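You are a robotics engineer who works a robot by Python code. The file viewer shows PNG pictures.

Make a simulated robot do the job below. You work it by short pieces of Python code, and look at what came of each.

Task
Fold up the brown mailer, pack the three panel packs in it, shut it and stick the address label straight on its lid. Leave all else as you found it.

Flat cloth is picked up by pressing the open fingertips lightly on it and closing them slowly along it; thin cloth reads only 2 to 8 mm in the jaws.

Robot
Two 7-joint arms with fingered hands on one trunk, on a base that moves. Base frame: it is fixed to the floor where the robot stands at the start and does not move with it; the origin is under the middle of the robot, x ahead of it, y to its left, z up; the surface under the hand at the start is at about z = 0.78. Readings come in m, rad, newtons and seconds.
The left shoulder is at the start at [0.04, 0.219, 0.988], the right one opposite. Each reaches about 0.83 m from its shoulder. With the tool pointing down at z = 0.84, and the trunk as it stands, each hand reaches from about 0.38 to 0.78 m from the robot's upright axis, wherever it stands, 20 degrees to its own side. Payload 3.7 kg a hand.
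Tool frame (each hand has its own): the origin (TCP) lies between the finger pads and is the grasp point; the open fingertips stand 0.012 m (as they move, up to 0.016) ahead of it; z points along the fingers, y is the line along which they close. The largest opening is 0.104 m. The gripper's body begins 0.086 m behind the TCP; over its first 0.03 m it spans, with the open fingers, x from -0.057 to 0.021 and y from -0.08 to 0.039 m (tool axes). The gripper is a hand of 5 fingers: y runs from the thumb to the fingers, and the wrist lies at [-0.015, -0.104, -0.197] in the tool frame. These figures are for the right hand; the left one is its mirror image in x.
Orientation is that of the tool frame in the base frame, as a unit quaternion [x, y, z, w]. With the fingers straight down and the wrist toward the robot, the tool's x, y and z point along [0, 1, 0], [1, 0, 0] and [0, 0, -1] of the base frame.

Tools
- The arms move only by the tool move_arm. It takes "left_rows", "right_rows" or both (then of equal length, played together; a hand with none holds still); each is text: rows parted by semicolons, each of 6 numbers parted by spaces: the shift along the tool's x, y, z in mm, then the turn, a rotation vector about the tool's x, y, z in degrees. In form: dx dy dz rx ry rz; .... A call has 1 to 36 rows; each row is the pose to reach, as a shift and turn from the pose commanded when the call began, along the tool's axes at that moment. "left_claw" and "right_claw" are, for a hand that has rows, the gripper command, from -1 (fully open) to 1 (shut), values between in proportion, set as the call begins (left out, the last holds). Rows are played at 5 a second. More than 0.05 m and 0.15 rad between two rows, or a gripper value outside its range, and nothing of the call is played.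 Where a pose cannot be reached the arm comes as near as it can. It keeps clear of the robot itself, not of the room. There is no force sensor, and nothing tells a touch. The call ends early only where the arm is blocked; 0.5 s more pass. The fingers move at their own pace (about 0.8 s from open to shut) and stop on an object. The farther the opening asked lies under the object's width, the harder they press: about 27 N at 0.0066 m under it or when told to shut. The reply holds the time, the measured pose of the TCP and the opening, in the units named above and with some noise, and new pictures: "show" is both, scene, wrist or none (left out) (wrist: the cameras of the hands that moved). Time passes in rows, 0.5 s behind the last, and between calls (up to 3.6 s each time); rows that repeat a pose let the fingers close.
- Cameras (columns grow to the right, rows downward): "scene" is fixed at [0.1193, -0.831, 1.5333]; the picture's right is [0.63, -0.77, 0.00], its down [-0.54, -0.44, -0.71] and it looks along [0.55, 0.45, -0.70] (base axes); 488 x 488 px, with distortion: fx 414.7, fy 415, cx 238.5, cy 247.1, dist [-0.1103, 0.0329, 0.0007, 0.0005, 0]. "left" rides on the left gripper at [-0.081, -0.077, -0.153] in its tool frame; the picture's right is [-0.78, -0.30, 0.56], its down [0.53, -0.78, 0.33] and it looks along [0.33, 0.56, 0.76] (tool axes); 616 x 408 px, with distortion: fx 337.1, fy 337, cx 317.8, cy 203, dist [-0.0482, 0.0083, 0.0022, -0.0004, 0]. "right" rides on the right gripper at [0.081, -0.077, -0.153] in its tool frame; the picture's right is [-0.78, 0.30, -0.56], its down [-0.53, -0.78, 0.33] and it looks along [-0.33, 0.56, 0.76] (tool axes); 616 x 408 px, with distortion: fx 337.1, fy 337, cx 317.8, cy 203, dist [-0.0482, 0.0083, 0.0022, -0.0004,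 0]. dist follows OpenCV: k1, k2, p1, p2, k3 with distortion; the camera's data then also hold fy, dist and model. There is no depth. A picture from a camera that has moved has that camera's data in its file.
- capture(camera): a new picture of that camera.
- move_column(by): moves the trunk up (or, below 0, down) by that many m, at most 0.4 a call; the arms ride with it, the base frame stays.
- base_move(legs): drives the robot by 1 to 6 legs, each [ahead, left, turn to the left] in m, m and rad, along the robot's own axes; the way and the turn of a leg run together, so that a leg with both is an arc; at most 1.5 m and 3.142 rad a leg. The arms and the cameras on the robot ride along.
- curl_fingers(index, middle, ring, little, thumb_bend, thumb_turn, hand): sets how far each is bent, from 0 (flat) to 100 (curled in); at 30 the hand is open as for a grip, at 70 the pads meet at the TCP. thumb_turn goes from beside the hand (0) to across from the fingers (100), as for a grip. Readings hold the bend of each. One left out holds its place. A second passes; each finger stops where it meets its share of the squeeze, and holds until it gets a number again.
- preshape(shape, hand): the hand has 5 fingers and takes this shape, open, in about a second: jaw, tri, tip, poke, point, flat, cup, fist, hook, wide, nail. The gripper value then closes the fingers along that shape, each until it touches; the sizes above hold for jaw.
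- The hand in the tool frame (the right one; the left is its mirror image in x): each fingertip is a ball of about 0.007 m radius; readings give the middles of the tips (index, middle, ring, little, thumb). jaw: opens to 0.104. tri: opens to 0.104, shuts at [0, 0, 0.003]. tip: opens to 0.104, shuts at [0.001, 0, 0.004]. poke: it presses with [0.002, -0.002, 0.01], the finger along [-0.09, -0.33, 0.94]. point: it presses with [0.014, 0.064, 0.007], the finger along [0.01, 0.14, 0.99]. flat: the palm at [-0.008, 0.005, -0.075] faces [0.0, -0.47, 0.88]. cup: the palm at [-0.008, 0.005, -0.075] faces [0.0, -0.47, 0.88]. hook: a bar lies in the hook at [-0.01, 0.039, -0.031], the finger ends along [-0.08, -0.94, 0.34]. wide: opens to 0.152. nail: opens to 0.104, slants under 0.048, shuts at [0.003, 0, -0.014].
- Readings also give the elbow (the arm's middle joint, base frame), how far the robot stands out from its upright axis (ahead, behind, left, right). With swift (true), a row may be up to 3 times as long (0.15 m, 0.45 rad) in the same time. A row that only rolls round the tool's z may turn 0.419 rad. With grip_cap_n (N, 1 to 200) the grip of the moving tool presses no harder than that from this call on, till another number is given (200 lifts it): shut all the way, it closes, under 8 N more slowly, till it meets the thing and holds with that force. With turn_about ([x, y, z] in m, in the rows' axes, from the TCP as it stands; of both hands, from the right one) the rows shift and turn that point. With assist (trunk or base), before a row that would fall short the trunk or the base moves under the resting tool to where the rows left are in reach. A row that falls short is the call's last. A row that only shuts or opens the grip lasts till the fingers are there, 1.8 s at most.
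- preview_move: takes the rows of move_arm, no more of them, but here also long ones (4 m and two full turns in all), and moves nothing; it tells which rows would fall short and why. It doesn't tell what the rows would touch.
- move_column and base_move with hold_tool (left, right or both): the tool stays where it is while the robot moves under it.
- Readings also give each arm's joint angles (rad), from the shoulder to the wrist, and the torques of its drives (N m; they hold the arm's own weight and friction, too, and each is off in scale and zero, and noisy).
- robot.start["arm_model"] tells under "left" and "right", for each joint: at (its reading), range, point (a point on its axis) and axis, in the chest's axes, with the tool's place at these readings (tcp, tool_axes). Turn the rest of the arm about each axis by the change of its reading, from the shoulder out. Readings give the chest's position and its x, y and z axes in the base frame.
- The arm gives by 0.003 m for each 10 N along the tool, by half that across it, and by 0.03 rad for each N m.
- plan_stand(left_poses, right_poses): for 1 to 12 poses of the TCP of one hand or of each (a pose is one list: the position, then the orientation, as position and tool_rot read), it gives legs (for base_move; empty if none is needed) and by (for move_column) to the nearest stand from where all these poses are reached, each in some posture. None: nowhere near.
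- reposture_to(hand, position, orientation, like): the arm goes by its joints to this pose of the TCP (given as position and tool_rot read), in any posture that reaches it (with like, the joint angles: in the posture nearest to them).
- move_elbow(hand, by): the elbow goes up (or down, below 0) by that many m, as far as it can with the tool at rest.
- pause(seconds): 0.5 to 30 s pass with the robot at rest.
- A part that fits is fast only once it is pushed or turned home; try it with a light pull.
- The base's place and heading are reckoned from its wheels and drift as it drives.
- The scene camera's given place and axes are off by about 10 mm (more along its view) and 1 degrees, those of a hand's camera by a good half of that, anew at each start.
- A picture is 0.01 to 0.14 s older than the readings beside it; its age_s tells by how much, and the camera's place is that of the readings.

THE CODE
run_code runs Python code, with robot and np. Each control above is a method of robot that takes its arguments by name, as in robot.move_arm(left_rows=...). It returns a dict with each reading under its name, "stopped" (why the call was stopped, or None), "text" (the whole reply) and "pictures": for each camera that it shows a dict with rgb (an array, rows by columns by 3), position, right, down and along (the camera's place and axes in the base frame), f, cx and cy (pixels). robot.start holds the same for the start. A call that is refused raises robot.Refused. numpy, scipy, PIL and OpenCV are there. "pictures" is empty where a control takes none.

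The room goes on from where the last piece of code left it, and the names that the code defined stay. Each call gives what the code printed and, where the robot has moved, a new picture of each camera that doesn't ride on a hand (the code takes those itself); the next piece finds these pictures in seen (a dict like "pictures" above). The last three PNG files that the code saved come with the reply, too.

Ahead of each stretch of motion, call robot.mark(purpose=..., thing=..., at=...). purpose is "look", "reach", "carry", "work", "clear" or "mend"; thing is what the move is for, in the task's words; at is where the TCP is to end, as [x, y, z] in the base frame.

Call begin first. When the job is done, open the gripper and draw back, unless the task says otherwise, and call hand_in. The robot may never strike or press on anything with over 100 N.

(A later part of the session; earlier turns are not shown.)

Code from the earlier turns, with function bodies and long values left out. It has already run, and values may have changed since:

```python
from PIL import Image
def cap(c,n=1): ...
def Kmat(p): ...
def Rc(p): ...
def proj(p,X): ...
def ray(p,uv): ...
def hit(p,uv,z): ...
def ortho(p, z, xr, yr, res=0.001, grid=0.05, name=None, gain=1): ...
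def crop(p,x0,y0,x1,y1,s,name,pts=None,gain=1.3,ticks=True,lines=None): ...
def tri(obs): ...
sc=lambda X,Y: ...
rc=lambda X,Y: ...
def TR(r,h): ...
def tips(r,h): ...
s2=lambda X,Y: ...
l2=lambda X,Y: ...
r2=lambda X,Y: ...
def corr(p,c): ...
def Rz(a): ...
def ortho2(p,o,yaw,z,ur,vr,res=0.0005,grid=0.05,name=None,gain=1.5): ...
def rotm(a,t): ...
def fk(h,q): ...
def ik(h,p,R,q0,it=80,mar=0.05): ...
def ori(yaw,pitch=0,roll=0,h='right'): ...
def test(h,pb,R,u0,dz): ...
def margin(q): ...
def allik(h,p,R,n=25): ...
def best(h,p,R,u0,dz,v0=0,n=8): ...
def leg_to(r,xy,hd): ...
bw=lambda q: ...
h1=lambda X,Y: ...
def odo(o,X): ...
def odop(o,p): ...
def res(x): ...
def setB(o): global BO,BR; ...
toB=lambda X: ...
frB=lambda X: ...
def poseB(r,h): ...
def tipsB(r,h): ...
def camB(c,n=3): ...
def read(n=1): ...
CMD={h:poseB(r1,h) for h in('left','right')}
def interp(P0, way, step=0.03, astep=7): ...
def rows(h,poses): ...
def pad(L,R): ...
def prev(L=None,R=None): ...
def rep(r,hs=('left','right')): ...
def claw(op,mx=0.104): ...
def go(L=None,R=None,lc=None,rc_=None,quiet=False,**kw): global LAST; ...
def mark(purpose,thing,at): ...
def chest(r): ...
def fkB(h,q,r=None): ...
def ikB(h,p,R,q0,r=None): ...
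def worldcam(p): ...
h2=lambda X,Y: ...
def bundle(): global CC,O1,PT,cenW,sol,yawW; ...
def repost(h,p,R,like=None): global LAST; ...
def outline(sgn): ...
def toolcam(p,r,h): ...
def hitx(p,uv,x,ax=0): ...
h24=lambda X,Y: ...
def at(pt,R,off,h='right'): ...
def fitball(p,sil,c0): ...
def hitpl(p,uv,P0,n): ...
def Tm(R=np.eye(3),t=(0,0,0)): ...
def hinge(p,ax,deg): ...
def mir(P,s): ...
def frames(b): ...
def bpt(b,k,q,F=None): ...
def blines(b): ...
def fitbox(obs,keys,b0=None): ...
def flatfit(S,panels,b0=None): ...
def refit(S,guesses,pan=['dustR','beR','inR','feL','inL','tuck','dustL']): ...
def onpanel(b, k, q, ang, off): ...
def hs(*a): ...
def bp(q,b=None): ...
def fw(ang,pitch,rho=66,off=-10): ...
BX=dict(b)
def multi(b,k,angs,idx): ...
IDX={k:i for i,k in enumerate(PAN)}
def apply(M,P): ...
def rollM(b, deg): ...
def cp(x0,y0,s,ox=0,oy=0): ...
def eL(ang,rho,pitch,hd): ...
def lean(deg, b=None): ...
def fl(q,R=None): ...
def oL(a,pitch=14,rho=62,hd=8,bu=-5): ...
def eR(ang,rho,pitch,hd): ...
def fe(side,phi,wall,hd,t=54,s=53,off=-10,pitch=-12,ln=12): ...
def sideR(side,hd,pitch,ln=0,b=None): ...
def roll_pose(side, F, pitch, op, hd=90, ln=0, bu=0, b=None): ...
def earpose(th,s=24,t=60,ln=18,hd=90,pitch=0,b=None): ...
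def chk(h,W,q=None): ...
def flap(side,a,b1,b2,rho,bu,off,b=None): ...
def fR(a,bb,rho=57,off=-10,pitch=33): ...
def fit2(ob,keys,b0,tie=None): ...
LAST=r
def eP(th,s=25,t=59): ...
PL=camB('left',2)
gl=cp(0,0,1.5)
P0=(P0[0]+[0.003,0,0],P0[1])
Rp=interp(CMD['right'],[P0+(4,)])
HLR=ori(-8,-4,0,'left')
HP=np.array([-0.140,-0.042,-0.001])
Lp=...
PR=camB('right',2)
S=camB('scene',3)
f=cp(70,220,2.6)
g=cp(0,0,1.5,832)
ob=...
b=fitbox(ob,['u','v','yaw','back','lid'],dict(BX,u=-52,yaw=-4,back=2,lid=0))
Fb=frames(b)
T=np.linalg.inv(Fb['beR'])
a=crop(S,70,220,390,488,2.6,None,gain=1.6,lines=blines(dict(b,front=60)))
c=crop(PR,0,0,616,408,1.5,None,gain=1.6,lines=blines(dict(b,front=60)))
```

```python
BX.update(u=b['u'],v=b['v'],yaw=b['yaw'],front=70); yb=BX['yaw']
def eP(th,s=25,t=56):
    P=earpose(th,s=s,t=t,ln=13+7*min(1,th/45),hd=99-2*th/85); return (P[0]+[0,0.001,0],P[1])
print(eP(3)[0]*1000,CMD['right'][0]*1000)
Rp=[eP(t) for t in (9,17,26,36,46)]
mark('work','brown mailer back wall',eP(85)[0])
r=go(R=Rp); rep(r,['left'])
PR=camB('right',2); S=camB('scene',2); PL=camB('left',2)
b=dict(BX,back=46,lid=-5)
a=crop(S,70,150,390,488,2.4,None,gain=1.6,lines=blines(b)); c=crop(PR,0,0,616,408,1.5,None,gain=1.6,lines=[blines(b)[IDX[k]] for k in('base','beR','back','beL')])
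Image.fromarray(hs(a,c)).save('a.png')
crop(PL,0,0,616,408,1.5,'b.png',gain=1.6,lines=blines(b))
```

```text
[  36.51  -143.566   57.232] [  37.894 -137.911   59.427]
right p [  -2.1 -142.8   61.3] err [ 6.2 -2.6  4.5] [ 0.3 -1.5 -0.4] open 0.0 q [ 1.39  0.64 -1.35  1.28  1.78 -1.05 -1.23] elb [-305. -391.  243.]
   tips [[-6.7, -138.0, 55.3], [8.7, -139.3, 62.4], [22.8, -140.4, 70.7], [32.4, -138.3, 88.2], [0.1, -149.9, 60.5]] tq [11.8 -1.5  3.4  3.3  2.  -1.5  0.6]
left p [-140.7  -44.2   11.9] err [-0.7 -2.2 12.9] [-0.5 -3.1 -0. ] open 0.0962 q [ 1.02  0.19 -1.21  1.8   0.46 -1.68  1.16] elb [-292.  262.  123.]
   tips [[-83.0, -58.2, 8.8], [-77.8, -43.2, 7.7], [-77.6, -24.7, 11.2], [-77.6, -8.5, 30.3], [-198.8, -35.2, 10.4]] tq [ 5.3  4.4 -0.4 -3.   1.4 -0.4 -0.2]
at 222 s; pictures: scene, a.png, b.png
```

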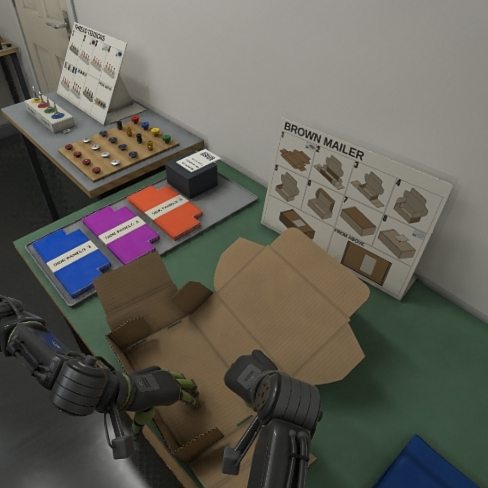

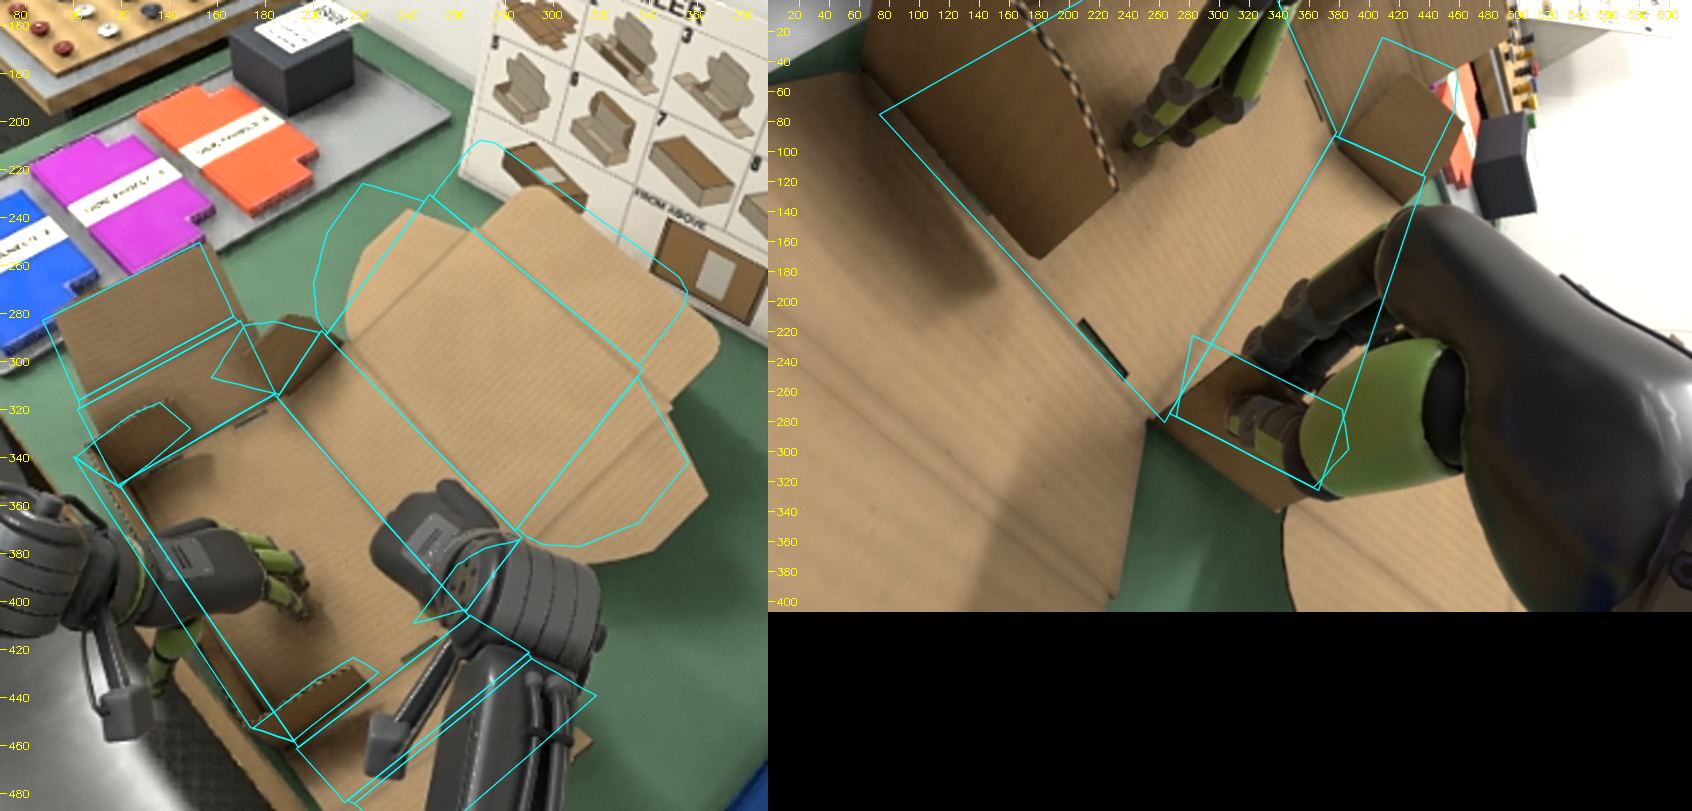

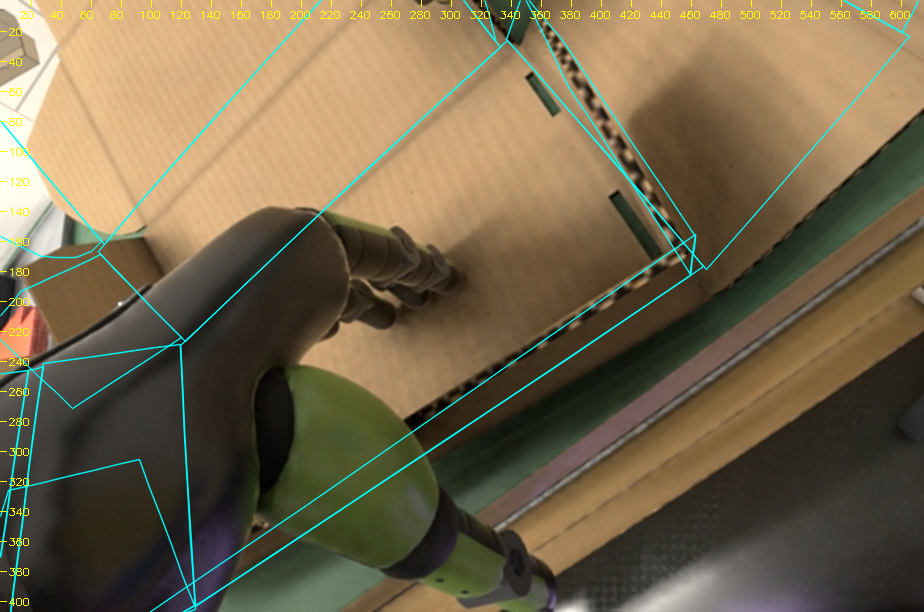

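```python
f=cp(70,150,2.4); g=cp(0,0,1.5,768); gl=cp(0,0,1.5)
ob=[(S,'base',q,f(*p)) for q,p in [((26.3,131.3),(234,426)),((60,131.3),(267,410)),((26.3,-131.3),(402,661)),((60,-131.3),(438,638))]]
ob+=[(S,'dustL',(286,196),f(408,208)),(S,'dustR',(286,-196),f(708,494)),(S,'lid',(317,126),f(480,229)),(S,'lid',(317,-126),f(668,412)),(S,'back',(158,130),f(344,343))]
ob+=[(PR,'base',(26.3,-131.3),g(1080,321)),(PR,'base',(60,-131.3),g(1126,378)),(PR,'base',(83,-137),g(1150,420)),(PR,'back',(158,-132),g(1280,511)),(PR,'base',(26.3,131.3),g(1307,81)),(PR,'base',(60,131.3),g(1322,121))]
ob+=[(PL,'base',(60,-131.3),gl(531,77)),(PL,'base',(26.3,-131.3),gl(556,113)),(PL,'base',(-26.3,-131.3),gl(614,194)),(PL,'back',(158,131),gl(144,237))]
b=fitbox(ob,['u','v','yaw','back','lid','z','tilt'],dict(BX,yaw=-7,back=27,lid=-3))
b['beR']=92
Fb=frames(b); T=np.linalg.inv(Fb['beR']); print([((T[:3,:3]@p+T[:3,3])*1000).round(1) for p in list(tipsB(LAST,'right'))+[poseB(LAST,'right')[0]]])
a=crop(S,70,150,390,488,2.4,None,gain=1.6,lines=blines(b)); c=crop(PR,0,0,616,408,1.5,None,gain=1.6,lines=[blines(b)[IDX[k]] for k in('base','beR','back','beL')])
Image.fromarray(hs(a,c)).save('a.png')
q=np.array(LAST['right_joint angles']); p,R,pts,ax=fkB('right',q)
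J=np.array([np.r_[np.cross(ax[i],p-pts[i]),ax[i]] for i in range(7)])
print(np.round(J,3))
```

```text
{'u': np.float64(-57.8), 'v': np.float64(-3.6), 'yaw': np.float64(-7.3), 'back': np.float64(28.2), 'lid': np.float64(-1.0), 'z': np.float64(-0.9), 'tilt': np.float64(0.3)} res [0.3, 1.3, 0.0, 0.8, -0.3, 0.2, -0.4, -0.4, -0.6, 1.5, 0.0, 1.1, -2.5, 0.3, 1.0, -2.0, 1.4, 0.7, 1.2, -0.1, 1.2, -0.9, -0.6, 0.0, -0.5, -5.3, -1.7, 0.1, -0.1, 1.0, -1.4, -2.1, 1.3, 0.7, 0.2, -0.5, -0.5, -2.8]
[array([  95.8, -190.3,    5.2]), array([ 112.7, -189.3,    5.9]), array([ 129.1, -190.1,    6.6]), array([ 145.5, -201.4,    9.5]), array([ 105.5, -190.6,   -5.7]), array([ 103.2, -193. ,    1. ])]
[[ 0.222 -0.001  0.565 -0.009 -1.     0.001]
 [ 0.071 -0.596 -0.014 -0.183  0.001 -0.983]
 [ 0.145  0.092  0.399  0.783 -0.605 -0.146]
 [-0.213  0.307  0.066  0.046 -0.178  0.983]
 [-0.117  0.162  0.049  0.818  0.571  0.065]
 [ 0.181  0.087  0.094  0.551 -0.748 -0.37 ]
 [-0.037  0.01  -0.005  0.265  0.577 -0.772]]
at 222 s; pictures: a.png
```

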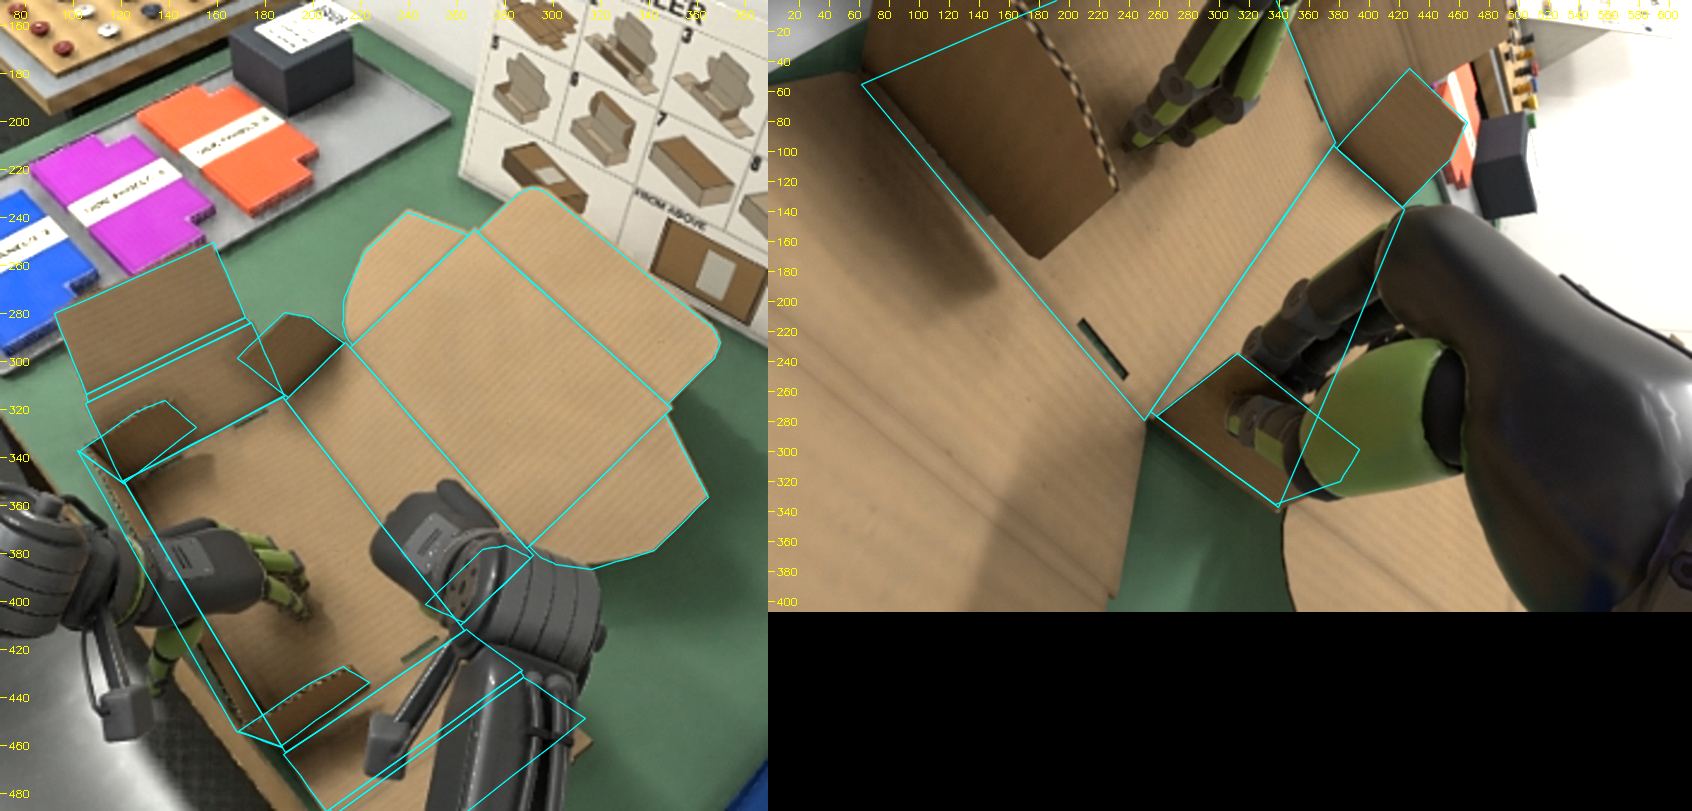

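```python
BX.update(u=b['u'],v=b['v'],yaw=b['yaw']); yb=BX['yaw']
def eP(th,s=23,t=58):
    P=earpose(th,s=s,t=t,ln=20,hd=100); return (P[0]+[0,0.002,0],P[1])
print(eP(28)[0]*1000,eP(34)[0]*1000,CMD['right'][0]*1000)
Rp=[eP(t) for t in (34,38,46,54,62)]
r=go(R=Rp,rc_=1,grip_cap_n=13); rep(r,['left'])
PR=camB('right',2); S=camB('scene',2); PL=camB('left',2)
b=dict(BX,back=58,lid=-1)
a=crop(S,70,150,390,488,2.4,None,gain=1.6,lines=blines(b)); c=crop(PR,0,0,616,408,1.5,None,gain=1.6,lines=[blines(b)[IDX[k]] for k in('base','beR','back','beL')])
Image.fromarray(hs(a,c)).save('a.png')
```

```text
[  -2.135 -145.337   62.009] [  -8.526 -144.515   60.946] [  -8.314 -140.176   56.884]
right p [ -32.6 -142.9   52.2] err [ 2.8 -1.8  4.7] [ 0.3 -1.  -0.3] open 0.0 q [ 1.39  0.72 -1.4   1.44  1.75 -1.   -1.12] elb [-321. -410.  240.]
   tips [[-32.6, -138.3, 47.7], [-21.5, -137.6, 51.6], [-6.3, -140.3, 62.0], [2.3, -138.6, 78.7], [-30.4, -150.8, 50.2]] tq [11.5 -0.5  4.1  1.5  1.1 -0.6  0.3]
left p [-139.2  -44.5   12. ] err [ 0.8 -2.5 13. ] [-0.7 -3.1 -0.5] open 0.0935 q [ 1.02  0.19 -1.2   1.8   0.47 -1.68  1.15] elb [-291.  261.  124.]
   tips [[-81.7, -59.0, 9.0], [-80.5, -42.1, 6.6], [-75.9, -25.6, 11.2], [-75.8, -9.3, 30.3], [-196.3, -35.2, 11.7]] tq [ 4.7  3.6 -1.3 -3.1  2.1 -1.2 -0.1]
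at 226 s; pictures: scene, a.png
```

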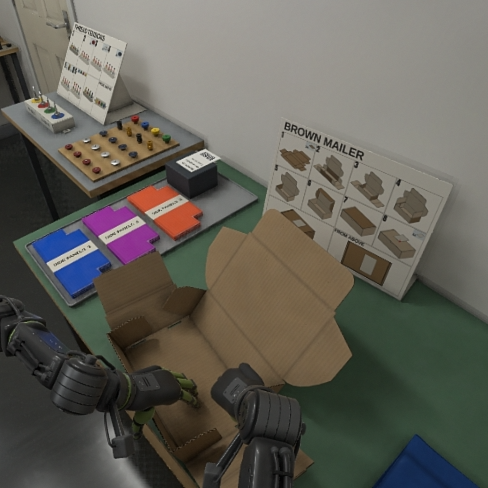

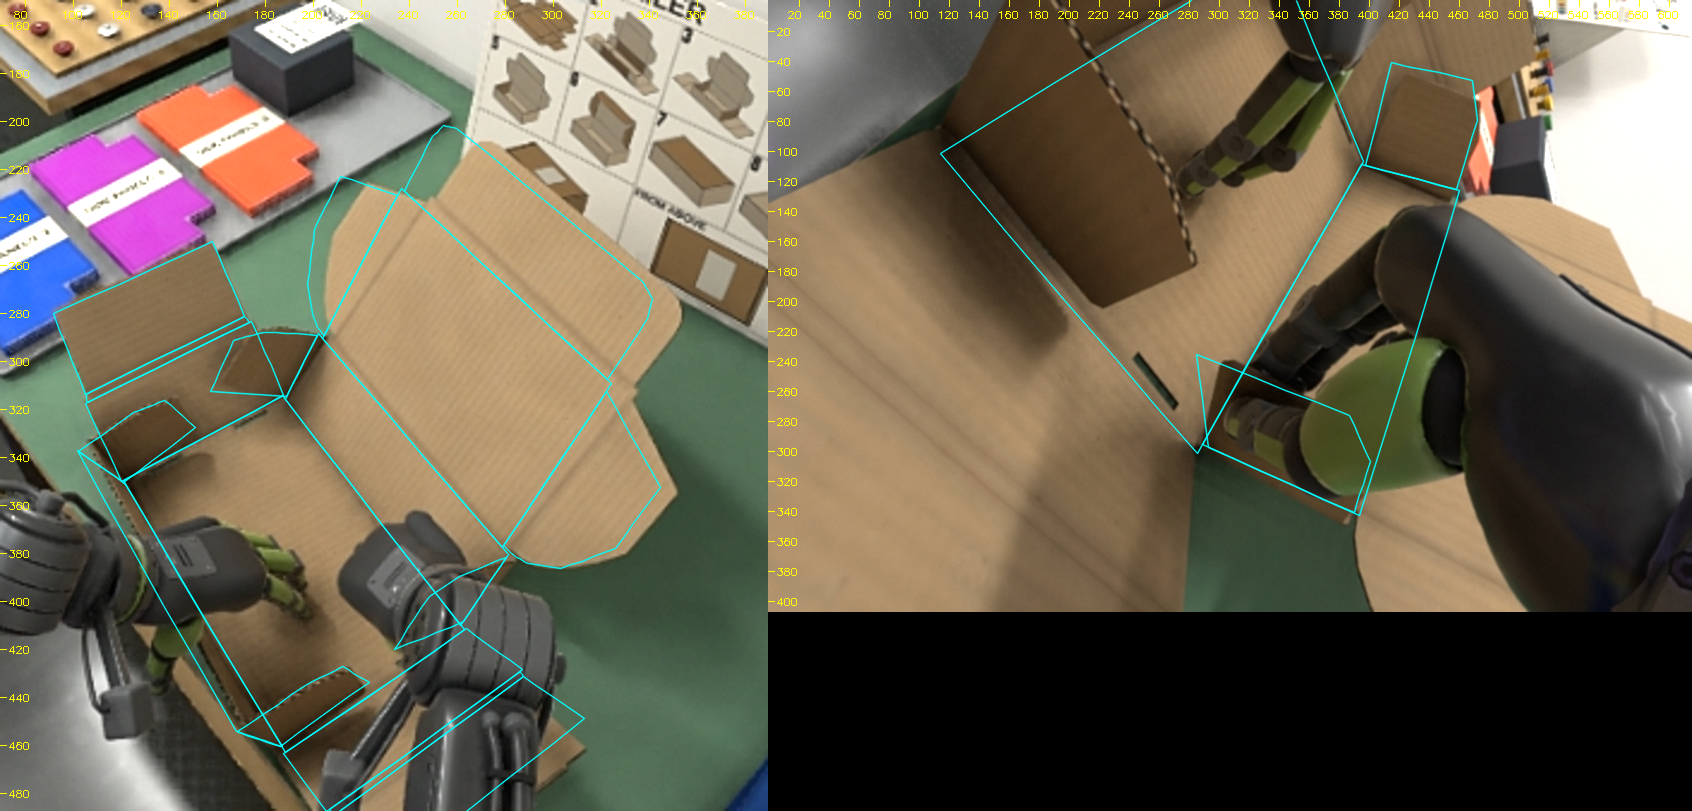

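```python
f=cp(70,150,2.4); g=cp(0,0,1.5,768)
ob=[(S,'dustL',(286,196),f(363,185)),(S,'dustR',(286,-196),f(677,492)),(S,'lid',(317,126),f(428,202)),(S,'lid',(317,-126),f(636,392)),(S,'back',(158,130),f(328,334))]
ob+=[(PR,'base',(26.3,-131.3),g(1136,355)),(PR,'base',(60,-131.3),g(1176,407)),(PR,'back',(158,-132),g(1350,522)),(S,'base',(26.3,131.3),f(234,426)),(S,'base',(60,131.3),f(267,410))]
b=fitbox(ob,['u','v','yaw','back','lid'],dict(BX,back=52,lid=-1))
b['beR']=92
Fb=frames(b); T=np.linalg.inv(Fb['beR']); print([((T[:3,:3]@p+T[:3,3])*1000).round(1) for p in list(tipsB(LAST,'right'))+[poseB(LAST,'right')[0]]])
a=crop(S,70,150,390,488,2.4,None,gain=1.6,lines=blines(b)); c=crop(PR,200,150,460,408,3,None,gain=2,lines=[blines(b)[IDX[k]] for k in('base','beR','back','beL')])
Image.fromarray(hs(a,c)).save('a.png')
```

```text
{'u': np.float64(-59.7), 'v': np.float64(-2.8), 'yaw': np.float64(-8.3), 'back': np.float64(50.7), 'lid': np.float64(-2.5)} res [1.4, -1.2, 0.1, -0.5, 0.7, -2.4, -0.9, -1.3, 0.5, 1.3, -1.0, 0.3, 0.1, 0.2, -0.4, -4.1, 0.4, 0.9, 0.2, 0.6]
[array([  95.9, -190.7,    1.8]), array([ 105.8, -184.8,    4.3]), array([ 123.6, -179.5,    4. ]), array([ 141.7, -183.7,    6.8]), array([ 100.3, -188.8,  -10.2]), array([  99.8, -192.9,   -2.7])]
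at 226 s; pictures: a.png
```

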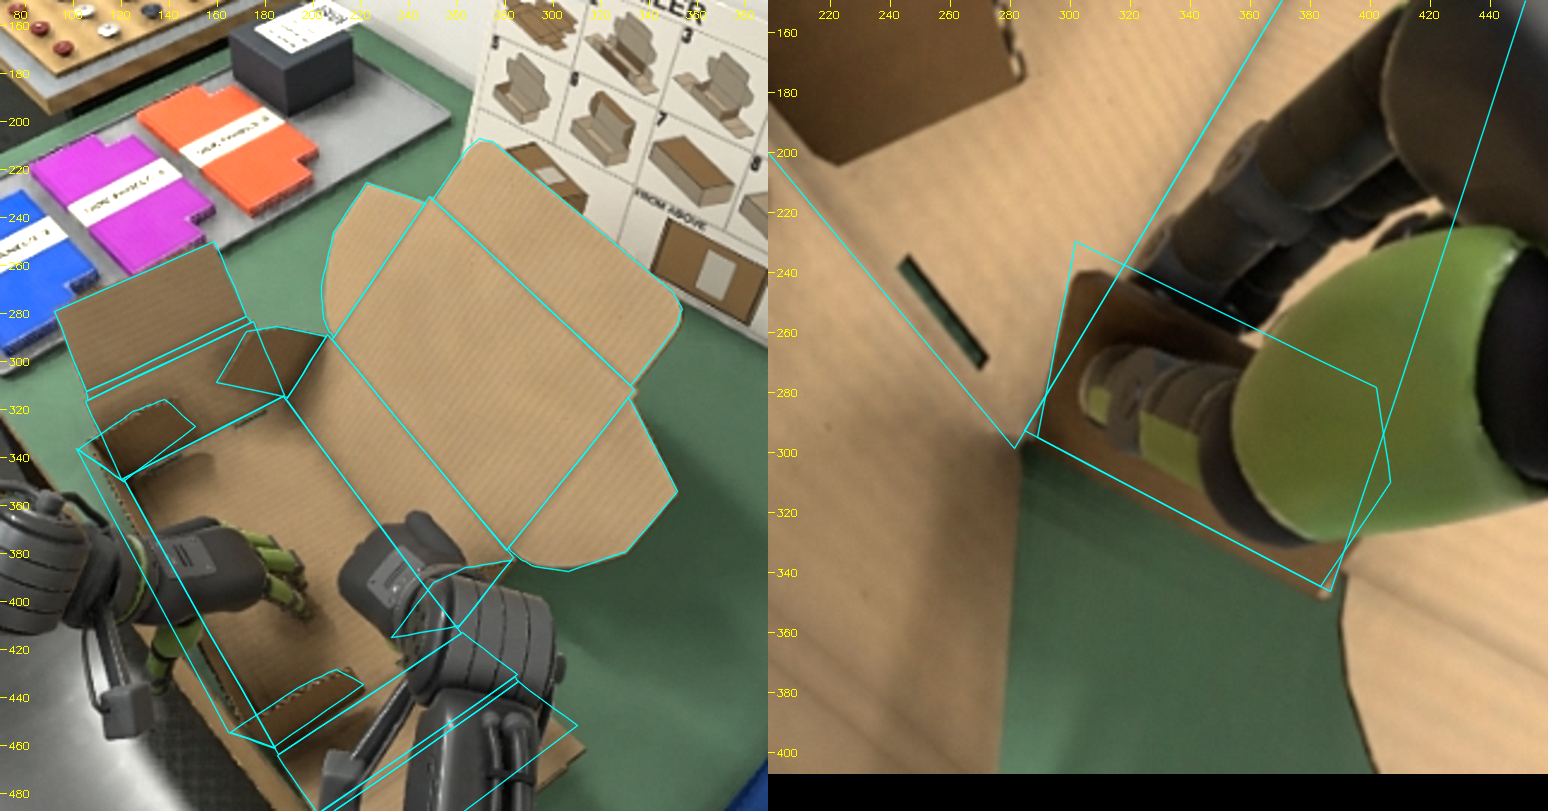

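```python
BX.update(u=b['u'],v=b['v'],yaw=b['yaw']); yb=BX['yaw']
def eP(th,s=19,t=58):
    P=earpose(th,s=s,t=t,ln=20,hd=100); return (P[0]+[0,0.001,0],P[1])
print(eP(58)[0]*1000,CMD['right'][0]*1000)
Rp=[eP(t) for t in (64,72,80,87,92)]
r=go(R=Rp,rc_=1,grip_cap_n=17); rep(r,['left'])
PR=camB('right',2); S=camB('scene',2); PL=camB('left',2)
b=dict(BX,back=82,lid=-2)
a=crop(S,70,150,390,488,2.4,None,gain=1.6,lines=blines(b)); c=crop(PR,0,0,616,408,1.5,None,gain=1.6,lines=[blines(b)[IDX[k]] for k in('base','beR','back','beL')])
Image.fromarray(hs(a,c)).save('a.png')
crop(PL,0,0,616,408,1.5,'b.png',gain=1.6,lines=blines(b))
```

```text
[ -38.348 -141.842   46.848] [ -35.353 -141.065   47.537]
right p [ -55.8 -139.1   23.3] err [ 1.8 -0.1  6.4] [ 0.2 -0.8 -0. ] open 0.0 q [ 1.34  0.76 -1.42  1.55  1.68 -0.93 -1.05] elb [-337. -422.  229.]
   tips [[-59.1, -134.9, 18.0], [-44.8, -135.0, 24.0], [-31.1, -138.2, 32.2], [-20.8, -135.3, 49.7], [-53.8, -147.1, 21.3]] tq [10.5  1.2  3.6  0.9  0.6 -0.4  0.3]
left p [-139.6  -43.1   11.5] err [ 0.4 -1.1 12.5] [-0.5 -3.1 -0.5] open 0.0954 q [ 1.02  0.19 -1.2   1.8   0.47 -1.68  1.15] elb [-292.  262.  124.]
   tips [[-82.1, -57.6, 8.4], [-78.7, -41.3, 6.3], [-76.3, -24.2, 10.8], [-76.2, -8.0, 29.9], [-198.8, -34.0, 11.3]] tq [ 5.2  4.7 -0.8 -2.4  1.7 -1.  -0.1]
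at 229 s; pictures: scene, a.png, b.png
```

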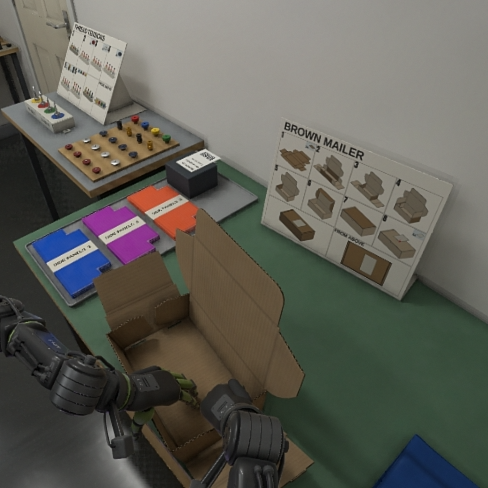

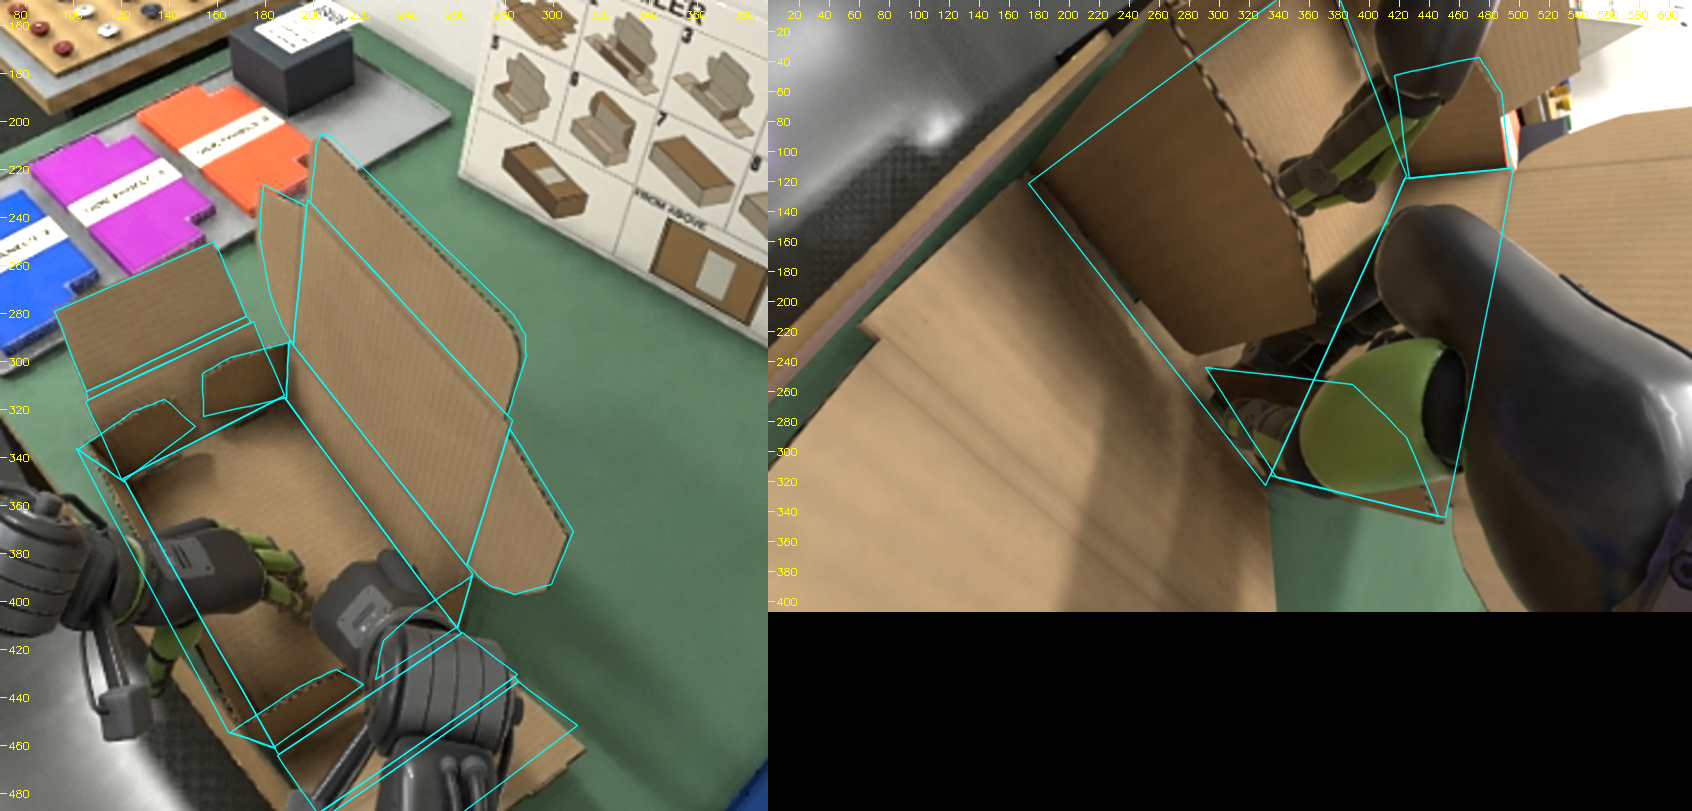

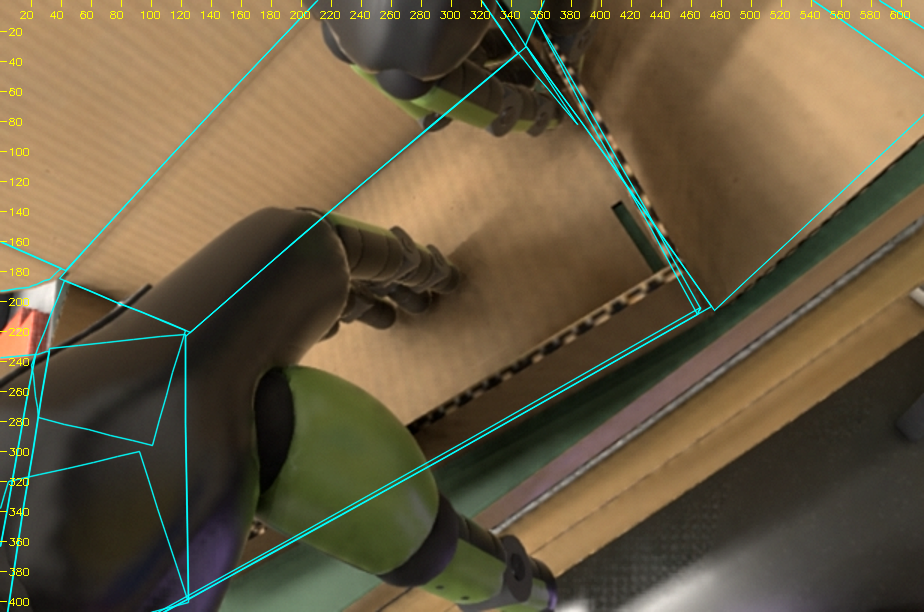

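```python
f=cp(70,150,2.4); g=cp(0,0,1.5,768); gl=cp(0,0,1.5)
ob=[(S,'dustL',(286,196),f(262,187)),(S,'dustR',(286,-196),f(569,536)),(S,'lid',(317,-126),f(510,424)),(S,'back',(158,130),f(290,343)),(S,'inL',(75.5,298),f(213,243)),(S,'inL',(-75.5,298),f(57,314))]
ob+=[(PR,'back',(158,-132),g(1447,520)),(PL,'base',(-26.3,-131.3),gl(616,205)),(PR,'outR',(-82,-215),g(860,325)),(PR,'inR',(-78,-222),g(879,343)),(S,'inR',(75.5,-298),f(586,748))]
b=fitbox(ob,['u','v','yaw','back','lid','outL','outR'],dict(BX,back=82,lid=-2))
Fb=frames(b); T=np.linalg.inv(Fb['beR']); print([((T[:3,:3]@p+T[:3,3])*1000).round(1) for p in list(tipsB(LAST,'right'))+[poseB(LAST,'right')[0]]])
BX.update({k:b[k] for k in ['u','v','yaw','back','lid','outL','outR']}); BX['front']=75
q0=np.array([1.0,0.8,-0.9,1.0,2.6,-1.4,-1.6])
for hd in (82,72):
  print('rollL',hd); chk('left',[roll_pose('L',F,p,0.05,hd) for F,p in [((250,90),50),((224,97),50),((170,118),48),((125,110),46),((105,90),42)]]+[roll_pose('L',(90,66),22,0.05,84),roll_pose('L',(86,45),0,0.05,90),roll_pose('L',(122,35),0,0.013,95)],q0)
crop(S,90,220,260,380,6,'a.png',gain=1.8,lines=blines(BX))
```

```text
{'u': np.float64(-60.8), 'v': np.float64(-3.6), 'yaw': np.float64(-8.4), 'back': np.float64(78.5), 'lid': np.float64(4.2), 'outL': np.float64(50.9), 'outR': np.float64(29.6)} res [-0.3, -0.8, 0.7, -0.5, -1.0, -0.2, 2.2, -0.1, 1.0, -0.4, -1.1, -0.7, -1.7, -0.5, -0.0, -0.8, 1.6, -3.7, -14.4, 11.0, -1.2, -0.8]
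[array([  86.2, -195.7,    6.6]), array([  95. , -183. ,    8.1]), array([ 105.8, -170.9,    6.5]), array([ 124.9, -164.7,   10.6]), array([  90.9, -189.9,   -5. ]), array([  92.3, -193.2,    2.7])]
rollL 82
[-35. 268.  69.] [ 1.21  0.52 -0.93  0.19  2.5  -1.89 -1.83] e 0.0281 m 0.12 elb [-294.  365.  195.]
[-39. 242.  76.] [ 1.24  0.46 -0.94  0.13  2.49 -1.9  -1.84] e 0.0019 m 0.10 elb [-284.  347.  200.]
[-47. 190.  98.] [ 1.09  0.63 -0.9   0.77  2.53 -1.55 -1.6 ] e 0.0000 m 0.33 elb [-323.  397.  171.]
[-53. 146.  90.] [ 1.05  0.63 -0.92  0.95  2.5  -1.39 -1.55] e 0.0001 m 0.36 elb [-328.  398.  162.]
[-56. 127.  72.] [ 1.05  0.63 -0.96  1.01  2.44 -1.32 -1.52] e 0.0000 m 0.42 elb [-327.  395.  159.]
[-57. 117.  59.] [ 1.21  0.62 -1.15  1.11  2.2  -1.27 -1.32] e 0.0000 m 0.66 elb [-309.  392.  196.]
[-54. 115.  50.] [ 1.39  0.5  -1.35  1.09  1.96 -1.36 -1.19] e 0.0000 m 0.65 elb [-281.  358.  236.]
[-50. 133.  40.] [ 1.38  0.49 -1.34  0.99  1.98 -1.44 -1.34] e 0.0001 m 0.57 elb [-279.  353.  234.]
rollL 72
[-39. 266.  69.] [ 1.03  0.71 -0.89  0.64  2.61 -1.56 -1.71] e 0.0002 m 0.25 elb [-342.  419.  166.]
[-43. 240.  76.] [ 0.99  0.75 -0.88  0.82  2.62 -1.44 -1.66] e 0.0000 m 0.24 elb [-354.  428.  160.]
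[-51. 188.  98.] [ 0.97  0.79 -0.9   1.1   2.59 -1.23 -1.54] e 0.0002 m 0.27 elb [-363.  438.  162.]
[-58. 144.  90.] [ 0.96  0.78 -0.94  1.23  2.54 -1.09 -1.49] e 0.0001 m 0.32 elb [-362.  434.  157.]
[-61. 125.  72.] [ 0.97  0.76 -0.99  1.27  2.48 -1.02 -1.45] e 0.0000 m 0.39 elb [-358.  430.  157.]
[-57. 117.  59.] [ 1.24  0.63 -1.21  1.11  2.25 -1.25 -1.34] e 0.0000 m 0.62 elb [-309.  394.  202.]
[-54. 115.  50.] [ 1.42  0.51 -1.4   1.09  2.01 -1.34 -1.2 ] e 0.0000 m 0.67 elb [-280.  359.  243.]
[-50. 133.  40.] [ 1.41  0.49 -1.4   0.99  2.03 -1.42 -1.36] e 0.0001 m 0.59 elb [-278.  354.  240.]
at 229 s; pictures: a.png
```

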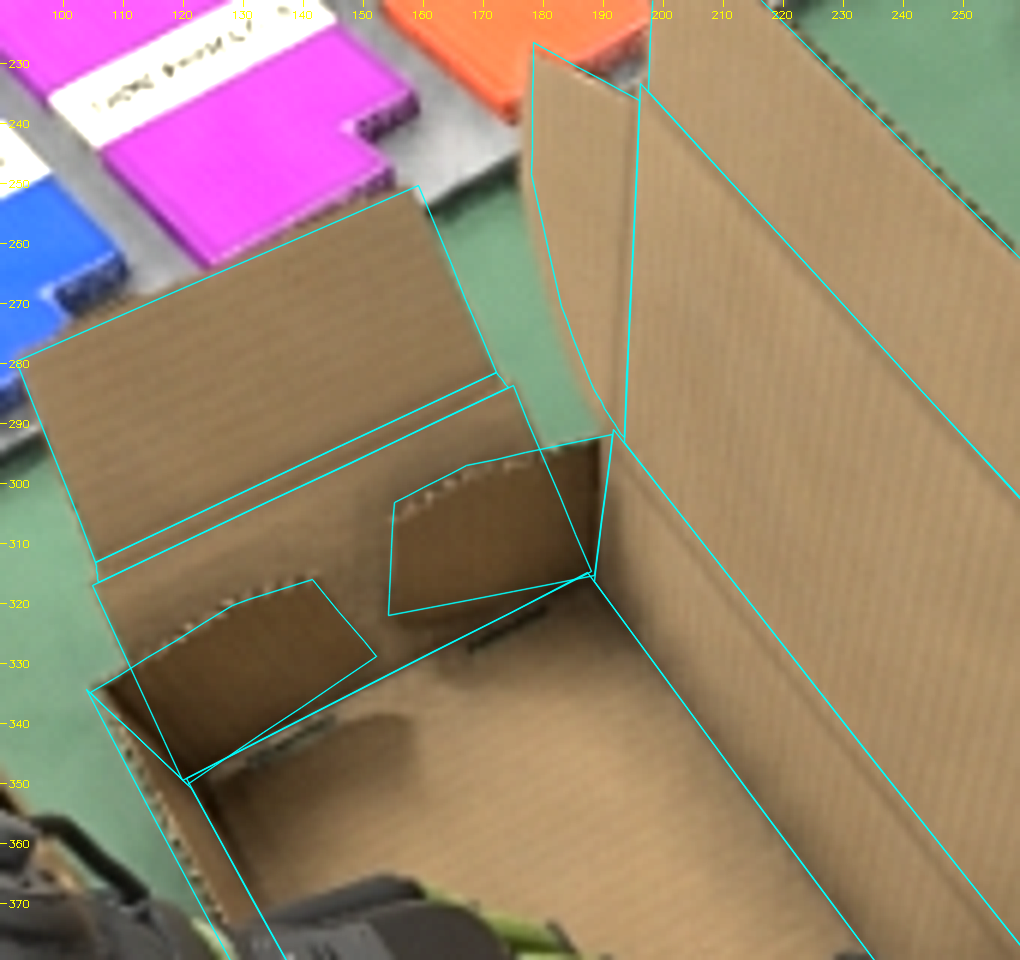

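```python
BX.update(back=82,lid=0)
OP=0.06
PRE=roll_pose('L',(258,88),50,OP,70)
Lp=interp(CMD['left'],[((-0.143,-0.042,0.03),ori(-8,-1,0,'left'),2),((-0.152,-0.035,0.105),ori(-10,6,0,'left'),3),((-0.175,0.12,0.14),ori(-38,20,0,'left'),5),((-0.135,0.27,0.135),ori(-66,38,0,'left'),5),PRE+(4,)])
print(len(Lp)); q=chk('left',Lp)
prev(L=Lp)
bl=BX
for P in Lp[5:]:
    T=np.linalg.inv(frames(BX)['base']); 
    print([((T[:3,:3]@(P[0]+P[1]@o)+T[:3,3])*1000).round(0).tolist() for o in (np.array([0.028,0.037,0.007]),np.array([0.043,0.04,-0.012]),np.array([0,-0.037,0.007]))])
```

```text
19
[-142.  -42.   14.] [ 1.03  0.18 -1.19  1.79  0.5  -1.7   1.15] e 0.0000 m 0.31 elb [-291.  260.  126.]
[-143.  -42.   30.] [ 1.05  0.18 -1.18  1.82  0.49 -1.73  1.16] e 0.0000 m 0.28 elb [-288.  260.  132.]
[-146.  -40.   55.] [ 1.08  0.18 -1.17  1.88  0.5  -1.77  1.16] e 0.0000 m 0.24 elb [-284.  262.  141.]
[-149.  -37.   80.] [ 1.11  0.19 -1.15  1.93  0.5  -1.81  1.16] e 0.0000 m 0.20 elb [-279.  264.  150.]
[-152.  -35.  105.] [ 1.14  0.19 -1.12  1.98  0.51 -1.84  1.16] e 0.0000 m 0.16 elb [-275.  265.  161.]
[-157.   -4.  112.] [ 1.12  0.33 -1.08  2.11  0.55 -1.76  1.08] e 0.0001 m 0.25 elb [-286.  309.  158.]
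[-161.   27.  119.] [ 1.08  0.48 -1.02  2.22  0.61 -1.64  0.99] e 0.0001 m 0.29 elb [-304.  355.  157.]
[-166.   58.  126.] [ 1.04  0.65 -0.95  2.3   0.69 -1.49  0.88] e 0.0001 m 0.21 elb [-331.  401.  159.]
[-170.   89.  133.] [ 0.98  0.82 -0.87  2.35  0.8  -1.31  0.75] e 0.0000 m 0.16 elb [-367.  444.  167.]
[-175.  120.  140.] [ 0.92  1.   -0.79  2.36  0.95 -1.09  0.58] e 0.0000 m 0.15 elb [-409.  483.  183.]
[-167.  150.  139.] [ 0.83  1.17 -0.75  2.29  1.17 -0.82  0.33] e 0.0000 m 0.22 elb [-451.  510.  201.]
[-159.  180.  138.] [ 0.77  1.29 -0.74  2.18  1.54 -0.62 -0.09] e 0.0000 m 0.33 elb [-480.  524.  220.]
[-151.  210.  137.] [ 0.68  1.33 -0.67  2.04  2.   -0.6  -0.62] e 0.0001 m 0.47 elb [-496.  529.  225.]
[-143.  240.  136.] [ 0.58  1.31 -0.56  1.88  2.32 -0.74 -1.01] e 0.0001 m 0.54 elb [-498.  528.  215.]
[-135.  270.  135.] [ 0.56  1.25 -0.5   1.69  2.47 -0.95 -1.23] e 0.0000 m 0.39 elb [-490.  522.  200.]
[-111.  272.  117.] [ 0.62  1.11 -0.52  1.5   2.45 -1.08 -1.32] e 0.0001 m 0.41 elb [-462.  503.  171.]
[-87. 273.  99.] [ 0.7   0.98 -0.55  1.29  2.45 -1.22 -1.41] e 0.0002 m 0.42 elb [-430.  480.  151.]
[-63. 275.  81.] [ 0.8   0.84 -0.58  1.03  2.43 -1.38 -1.52] e 0.0000 m 0.43 elb [-394.  452.  141.]
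[-39. 276.  63.] [ 0.95  0.68 -0.62  0.65  2.4  -1.59 -1.66] e 0.0002 m 0.42 elb [-348.  414.  148.]
every row is in reach
left fingertips at the last pose, as now bent (base frame): [[0.431, -0.247, 0.89], [0.448, -0.247, 0.889], [0.465, -0.244, 0.892], [0.478, -0.226, 0.902], [0.432, -0.169, 0.8]]
[[-54.0, 9.0, 110.0], [-52.0, 24.0, 130.0], [-130.0, -10.0, 99.0]]
[[-61.0, 35.0, 119.0], [-58.0, 50.0, 138.0], [-138.0, 23.0, 105.0]]
[[-68.0, 60.0, 128.0], [-65.0, 75.0, 147.0], [-145.0, 56.0, 110.0]]
[[-76.0, 86.0, 137.0], [-73.0, 101.0, 156.0], [-152.0, 89.0, 115.0]]
[[-85.0, 112.0, 146.0], [-81.0, 126.0, 165.0], [-159.0, 121.0, 121.0]]
[[-81.0, 138.0, 147.0], [-77.0, 153.0, 165.0], [-153.0, 154.0, 118.0]]
[[-78.0, 165.0, 148.0], [-73.0, 181.0, 166.0], [-147.0, 186.0, 115.0]]
[[-76.0, 192.0, 149.0], [-70.0, 208.0, 167.0], [-140.0, 218.0, 112.0]]
[[-74.0, 219.0, 151.0], [-67.0, 235.0, 168.0], [-134.0, 250.0, 109.0]]
[[-72.0, 247.0, 152.0], [-64.0, 262.0, 169.0], [-127.0, 281.0, 107.0]]
[[-50.0, 250.0, 136.0], [-42.0, 267.0, 152.0], [-102.0, 285.0, 87.0]]
[[-28.0, 254.0, 119.0], [-19.0, 271.0, 135.0], [-76.0, 289.0, 68.0]]
[[-5.0, 258.0, 103.0], [4.0, 275.0, 118.0], [-51.0, 294.0, 49.0]]
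[[16.0, 262.0, 87.0], [26.0, 279.0, 101.0], [-26.0, 297.0, 30.0]]
at 231 s; pictures: scene
```

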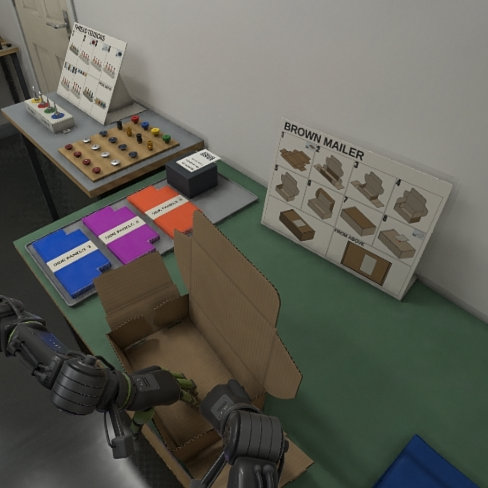

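```python
Lp=interp(CMD['left'],[((-0.143,-0.042,0.03),ori(-8,-1,0,'left'),2),((-0.152,-0.035,0.105),ori(-10,6,0,'left'),3),((-0.175,0.12,0.145),ori(-38,20,0,'left'),5),((-0.138,0.278,0.143),ori(-66,38,0,'left'),5),PRE+(4,)])
mark('reach','brown mailer left side flap',PRE[0])
r=go(L=Lp,R=[CMD['right']],lc=claw(OP),rc_=1,grip_cap_n=200)
PR=camB('right',2); S=camB('scene',2); PL=camB('left',2)
a=crop(S,40,180,390,488,2.4,None,gain=1.6,lines=blines(BX)); c=crop(PL,0,0,616,408,1.5,None,gain=1.6,lines=blines(BX))
Image.fromarray(hs(a,c)).save('a.png')
crop(PR,0,0,616,408,1.5,'b.png',gain=1.6,lines=blines(BX))
```

```text
left p [-40.5 283.2  65.9] err [-1.2  6.7  3.1] [-1.2 -0.4 -0. ] open 0.059 q [ 0.94  0.69 -0.57  0.65  2.39 -1.61 -1.65] elb [-347.  415.  145.]
   tips [[-39.8, 257.5, 93.3], [-24.1, 260.0, 92.6], [-9.3, 265.2, 94.5], [3.7, 276.7, 104.6], [-44.9, 303.6, 34.9]] tq [11.9  0.4 -0.5  5.2 -0.2 -0.1 -0.2]
right p [ -55.3 -141.3   20. ] err [ 2.3 -2.3  3.1] [-0.3 -0.3 -0.7] open 0.0 q [ 1.33  0.77 -1.42  1.55  1.67 -0.93 -1.03] elb [-335. -423.  225.]
   tips [[-57.6, -134.9, 13.7], [-44.2, -141.2, 22.2], [-31.3, -144.3, 30.9], [-20.0, -137.7, 46.0], [-57.8, -149.6, 16.6]] tq [12.8 -3.1  5.4  2.7  1.4  0.9  0. ]
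at 235 s; pictures: scene, a.png, b.png
```

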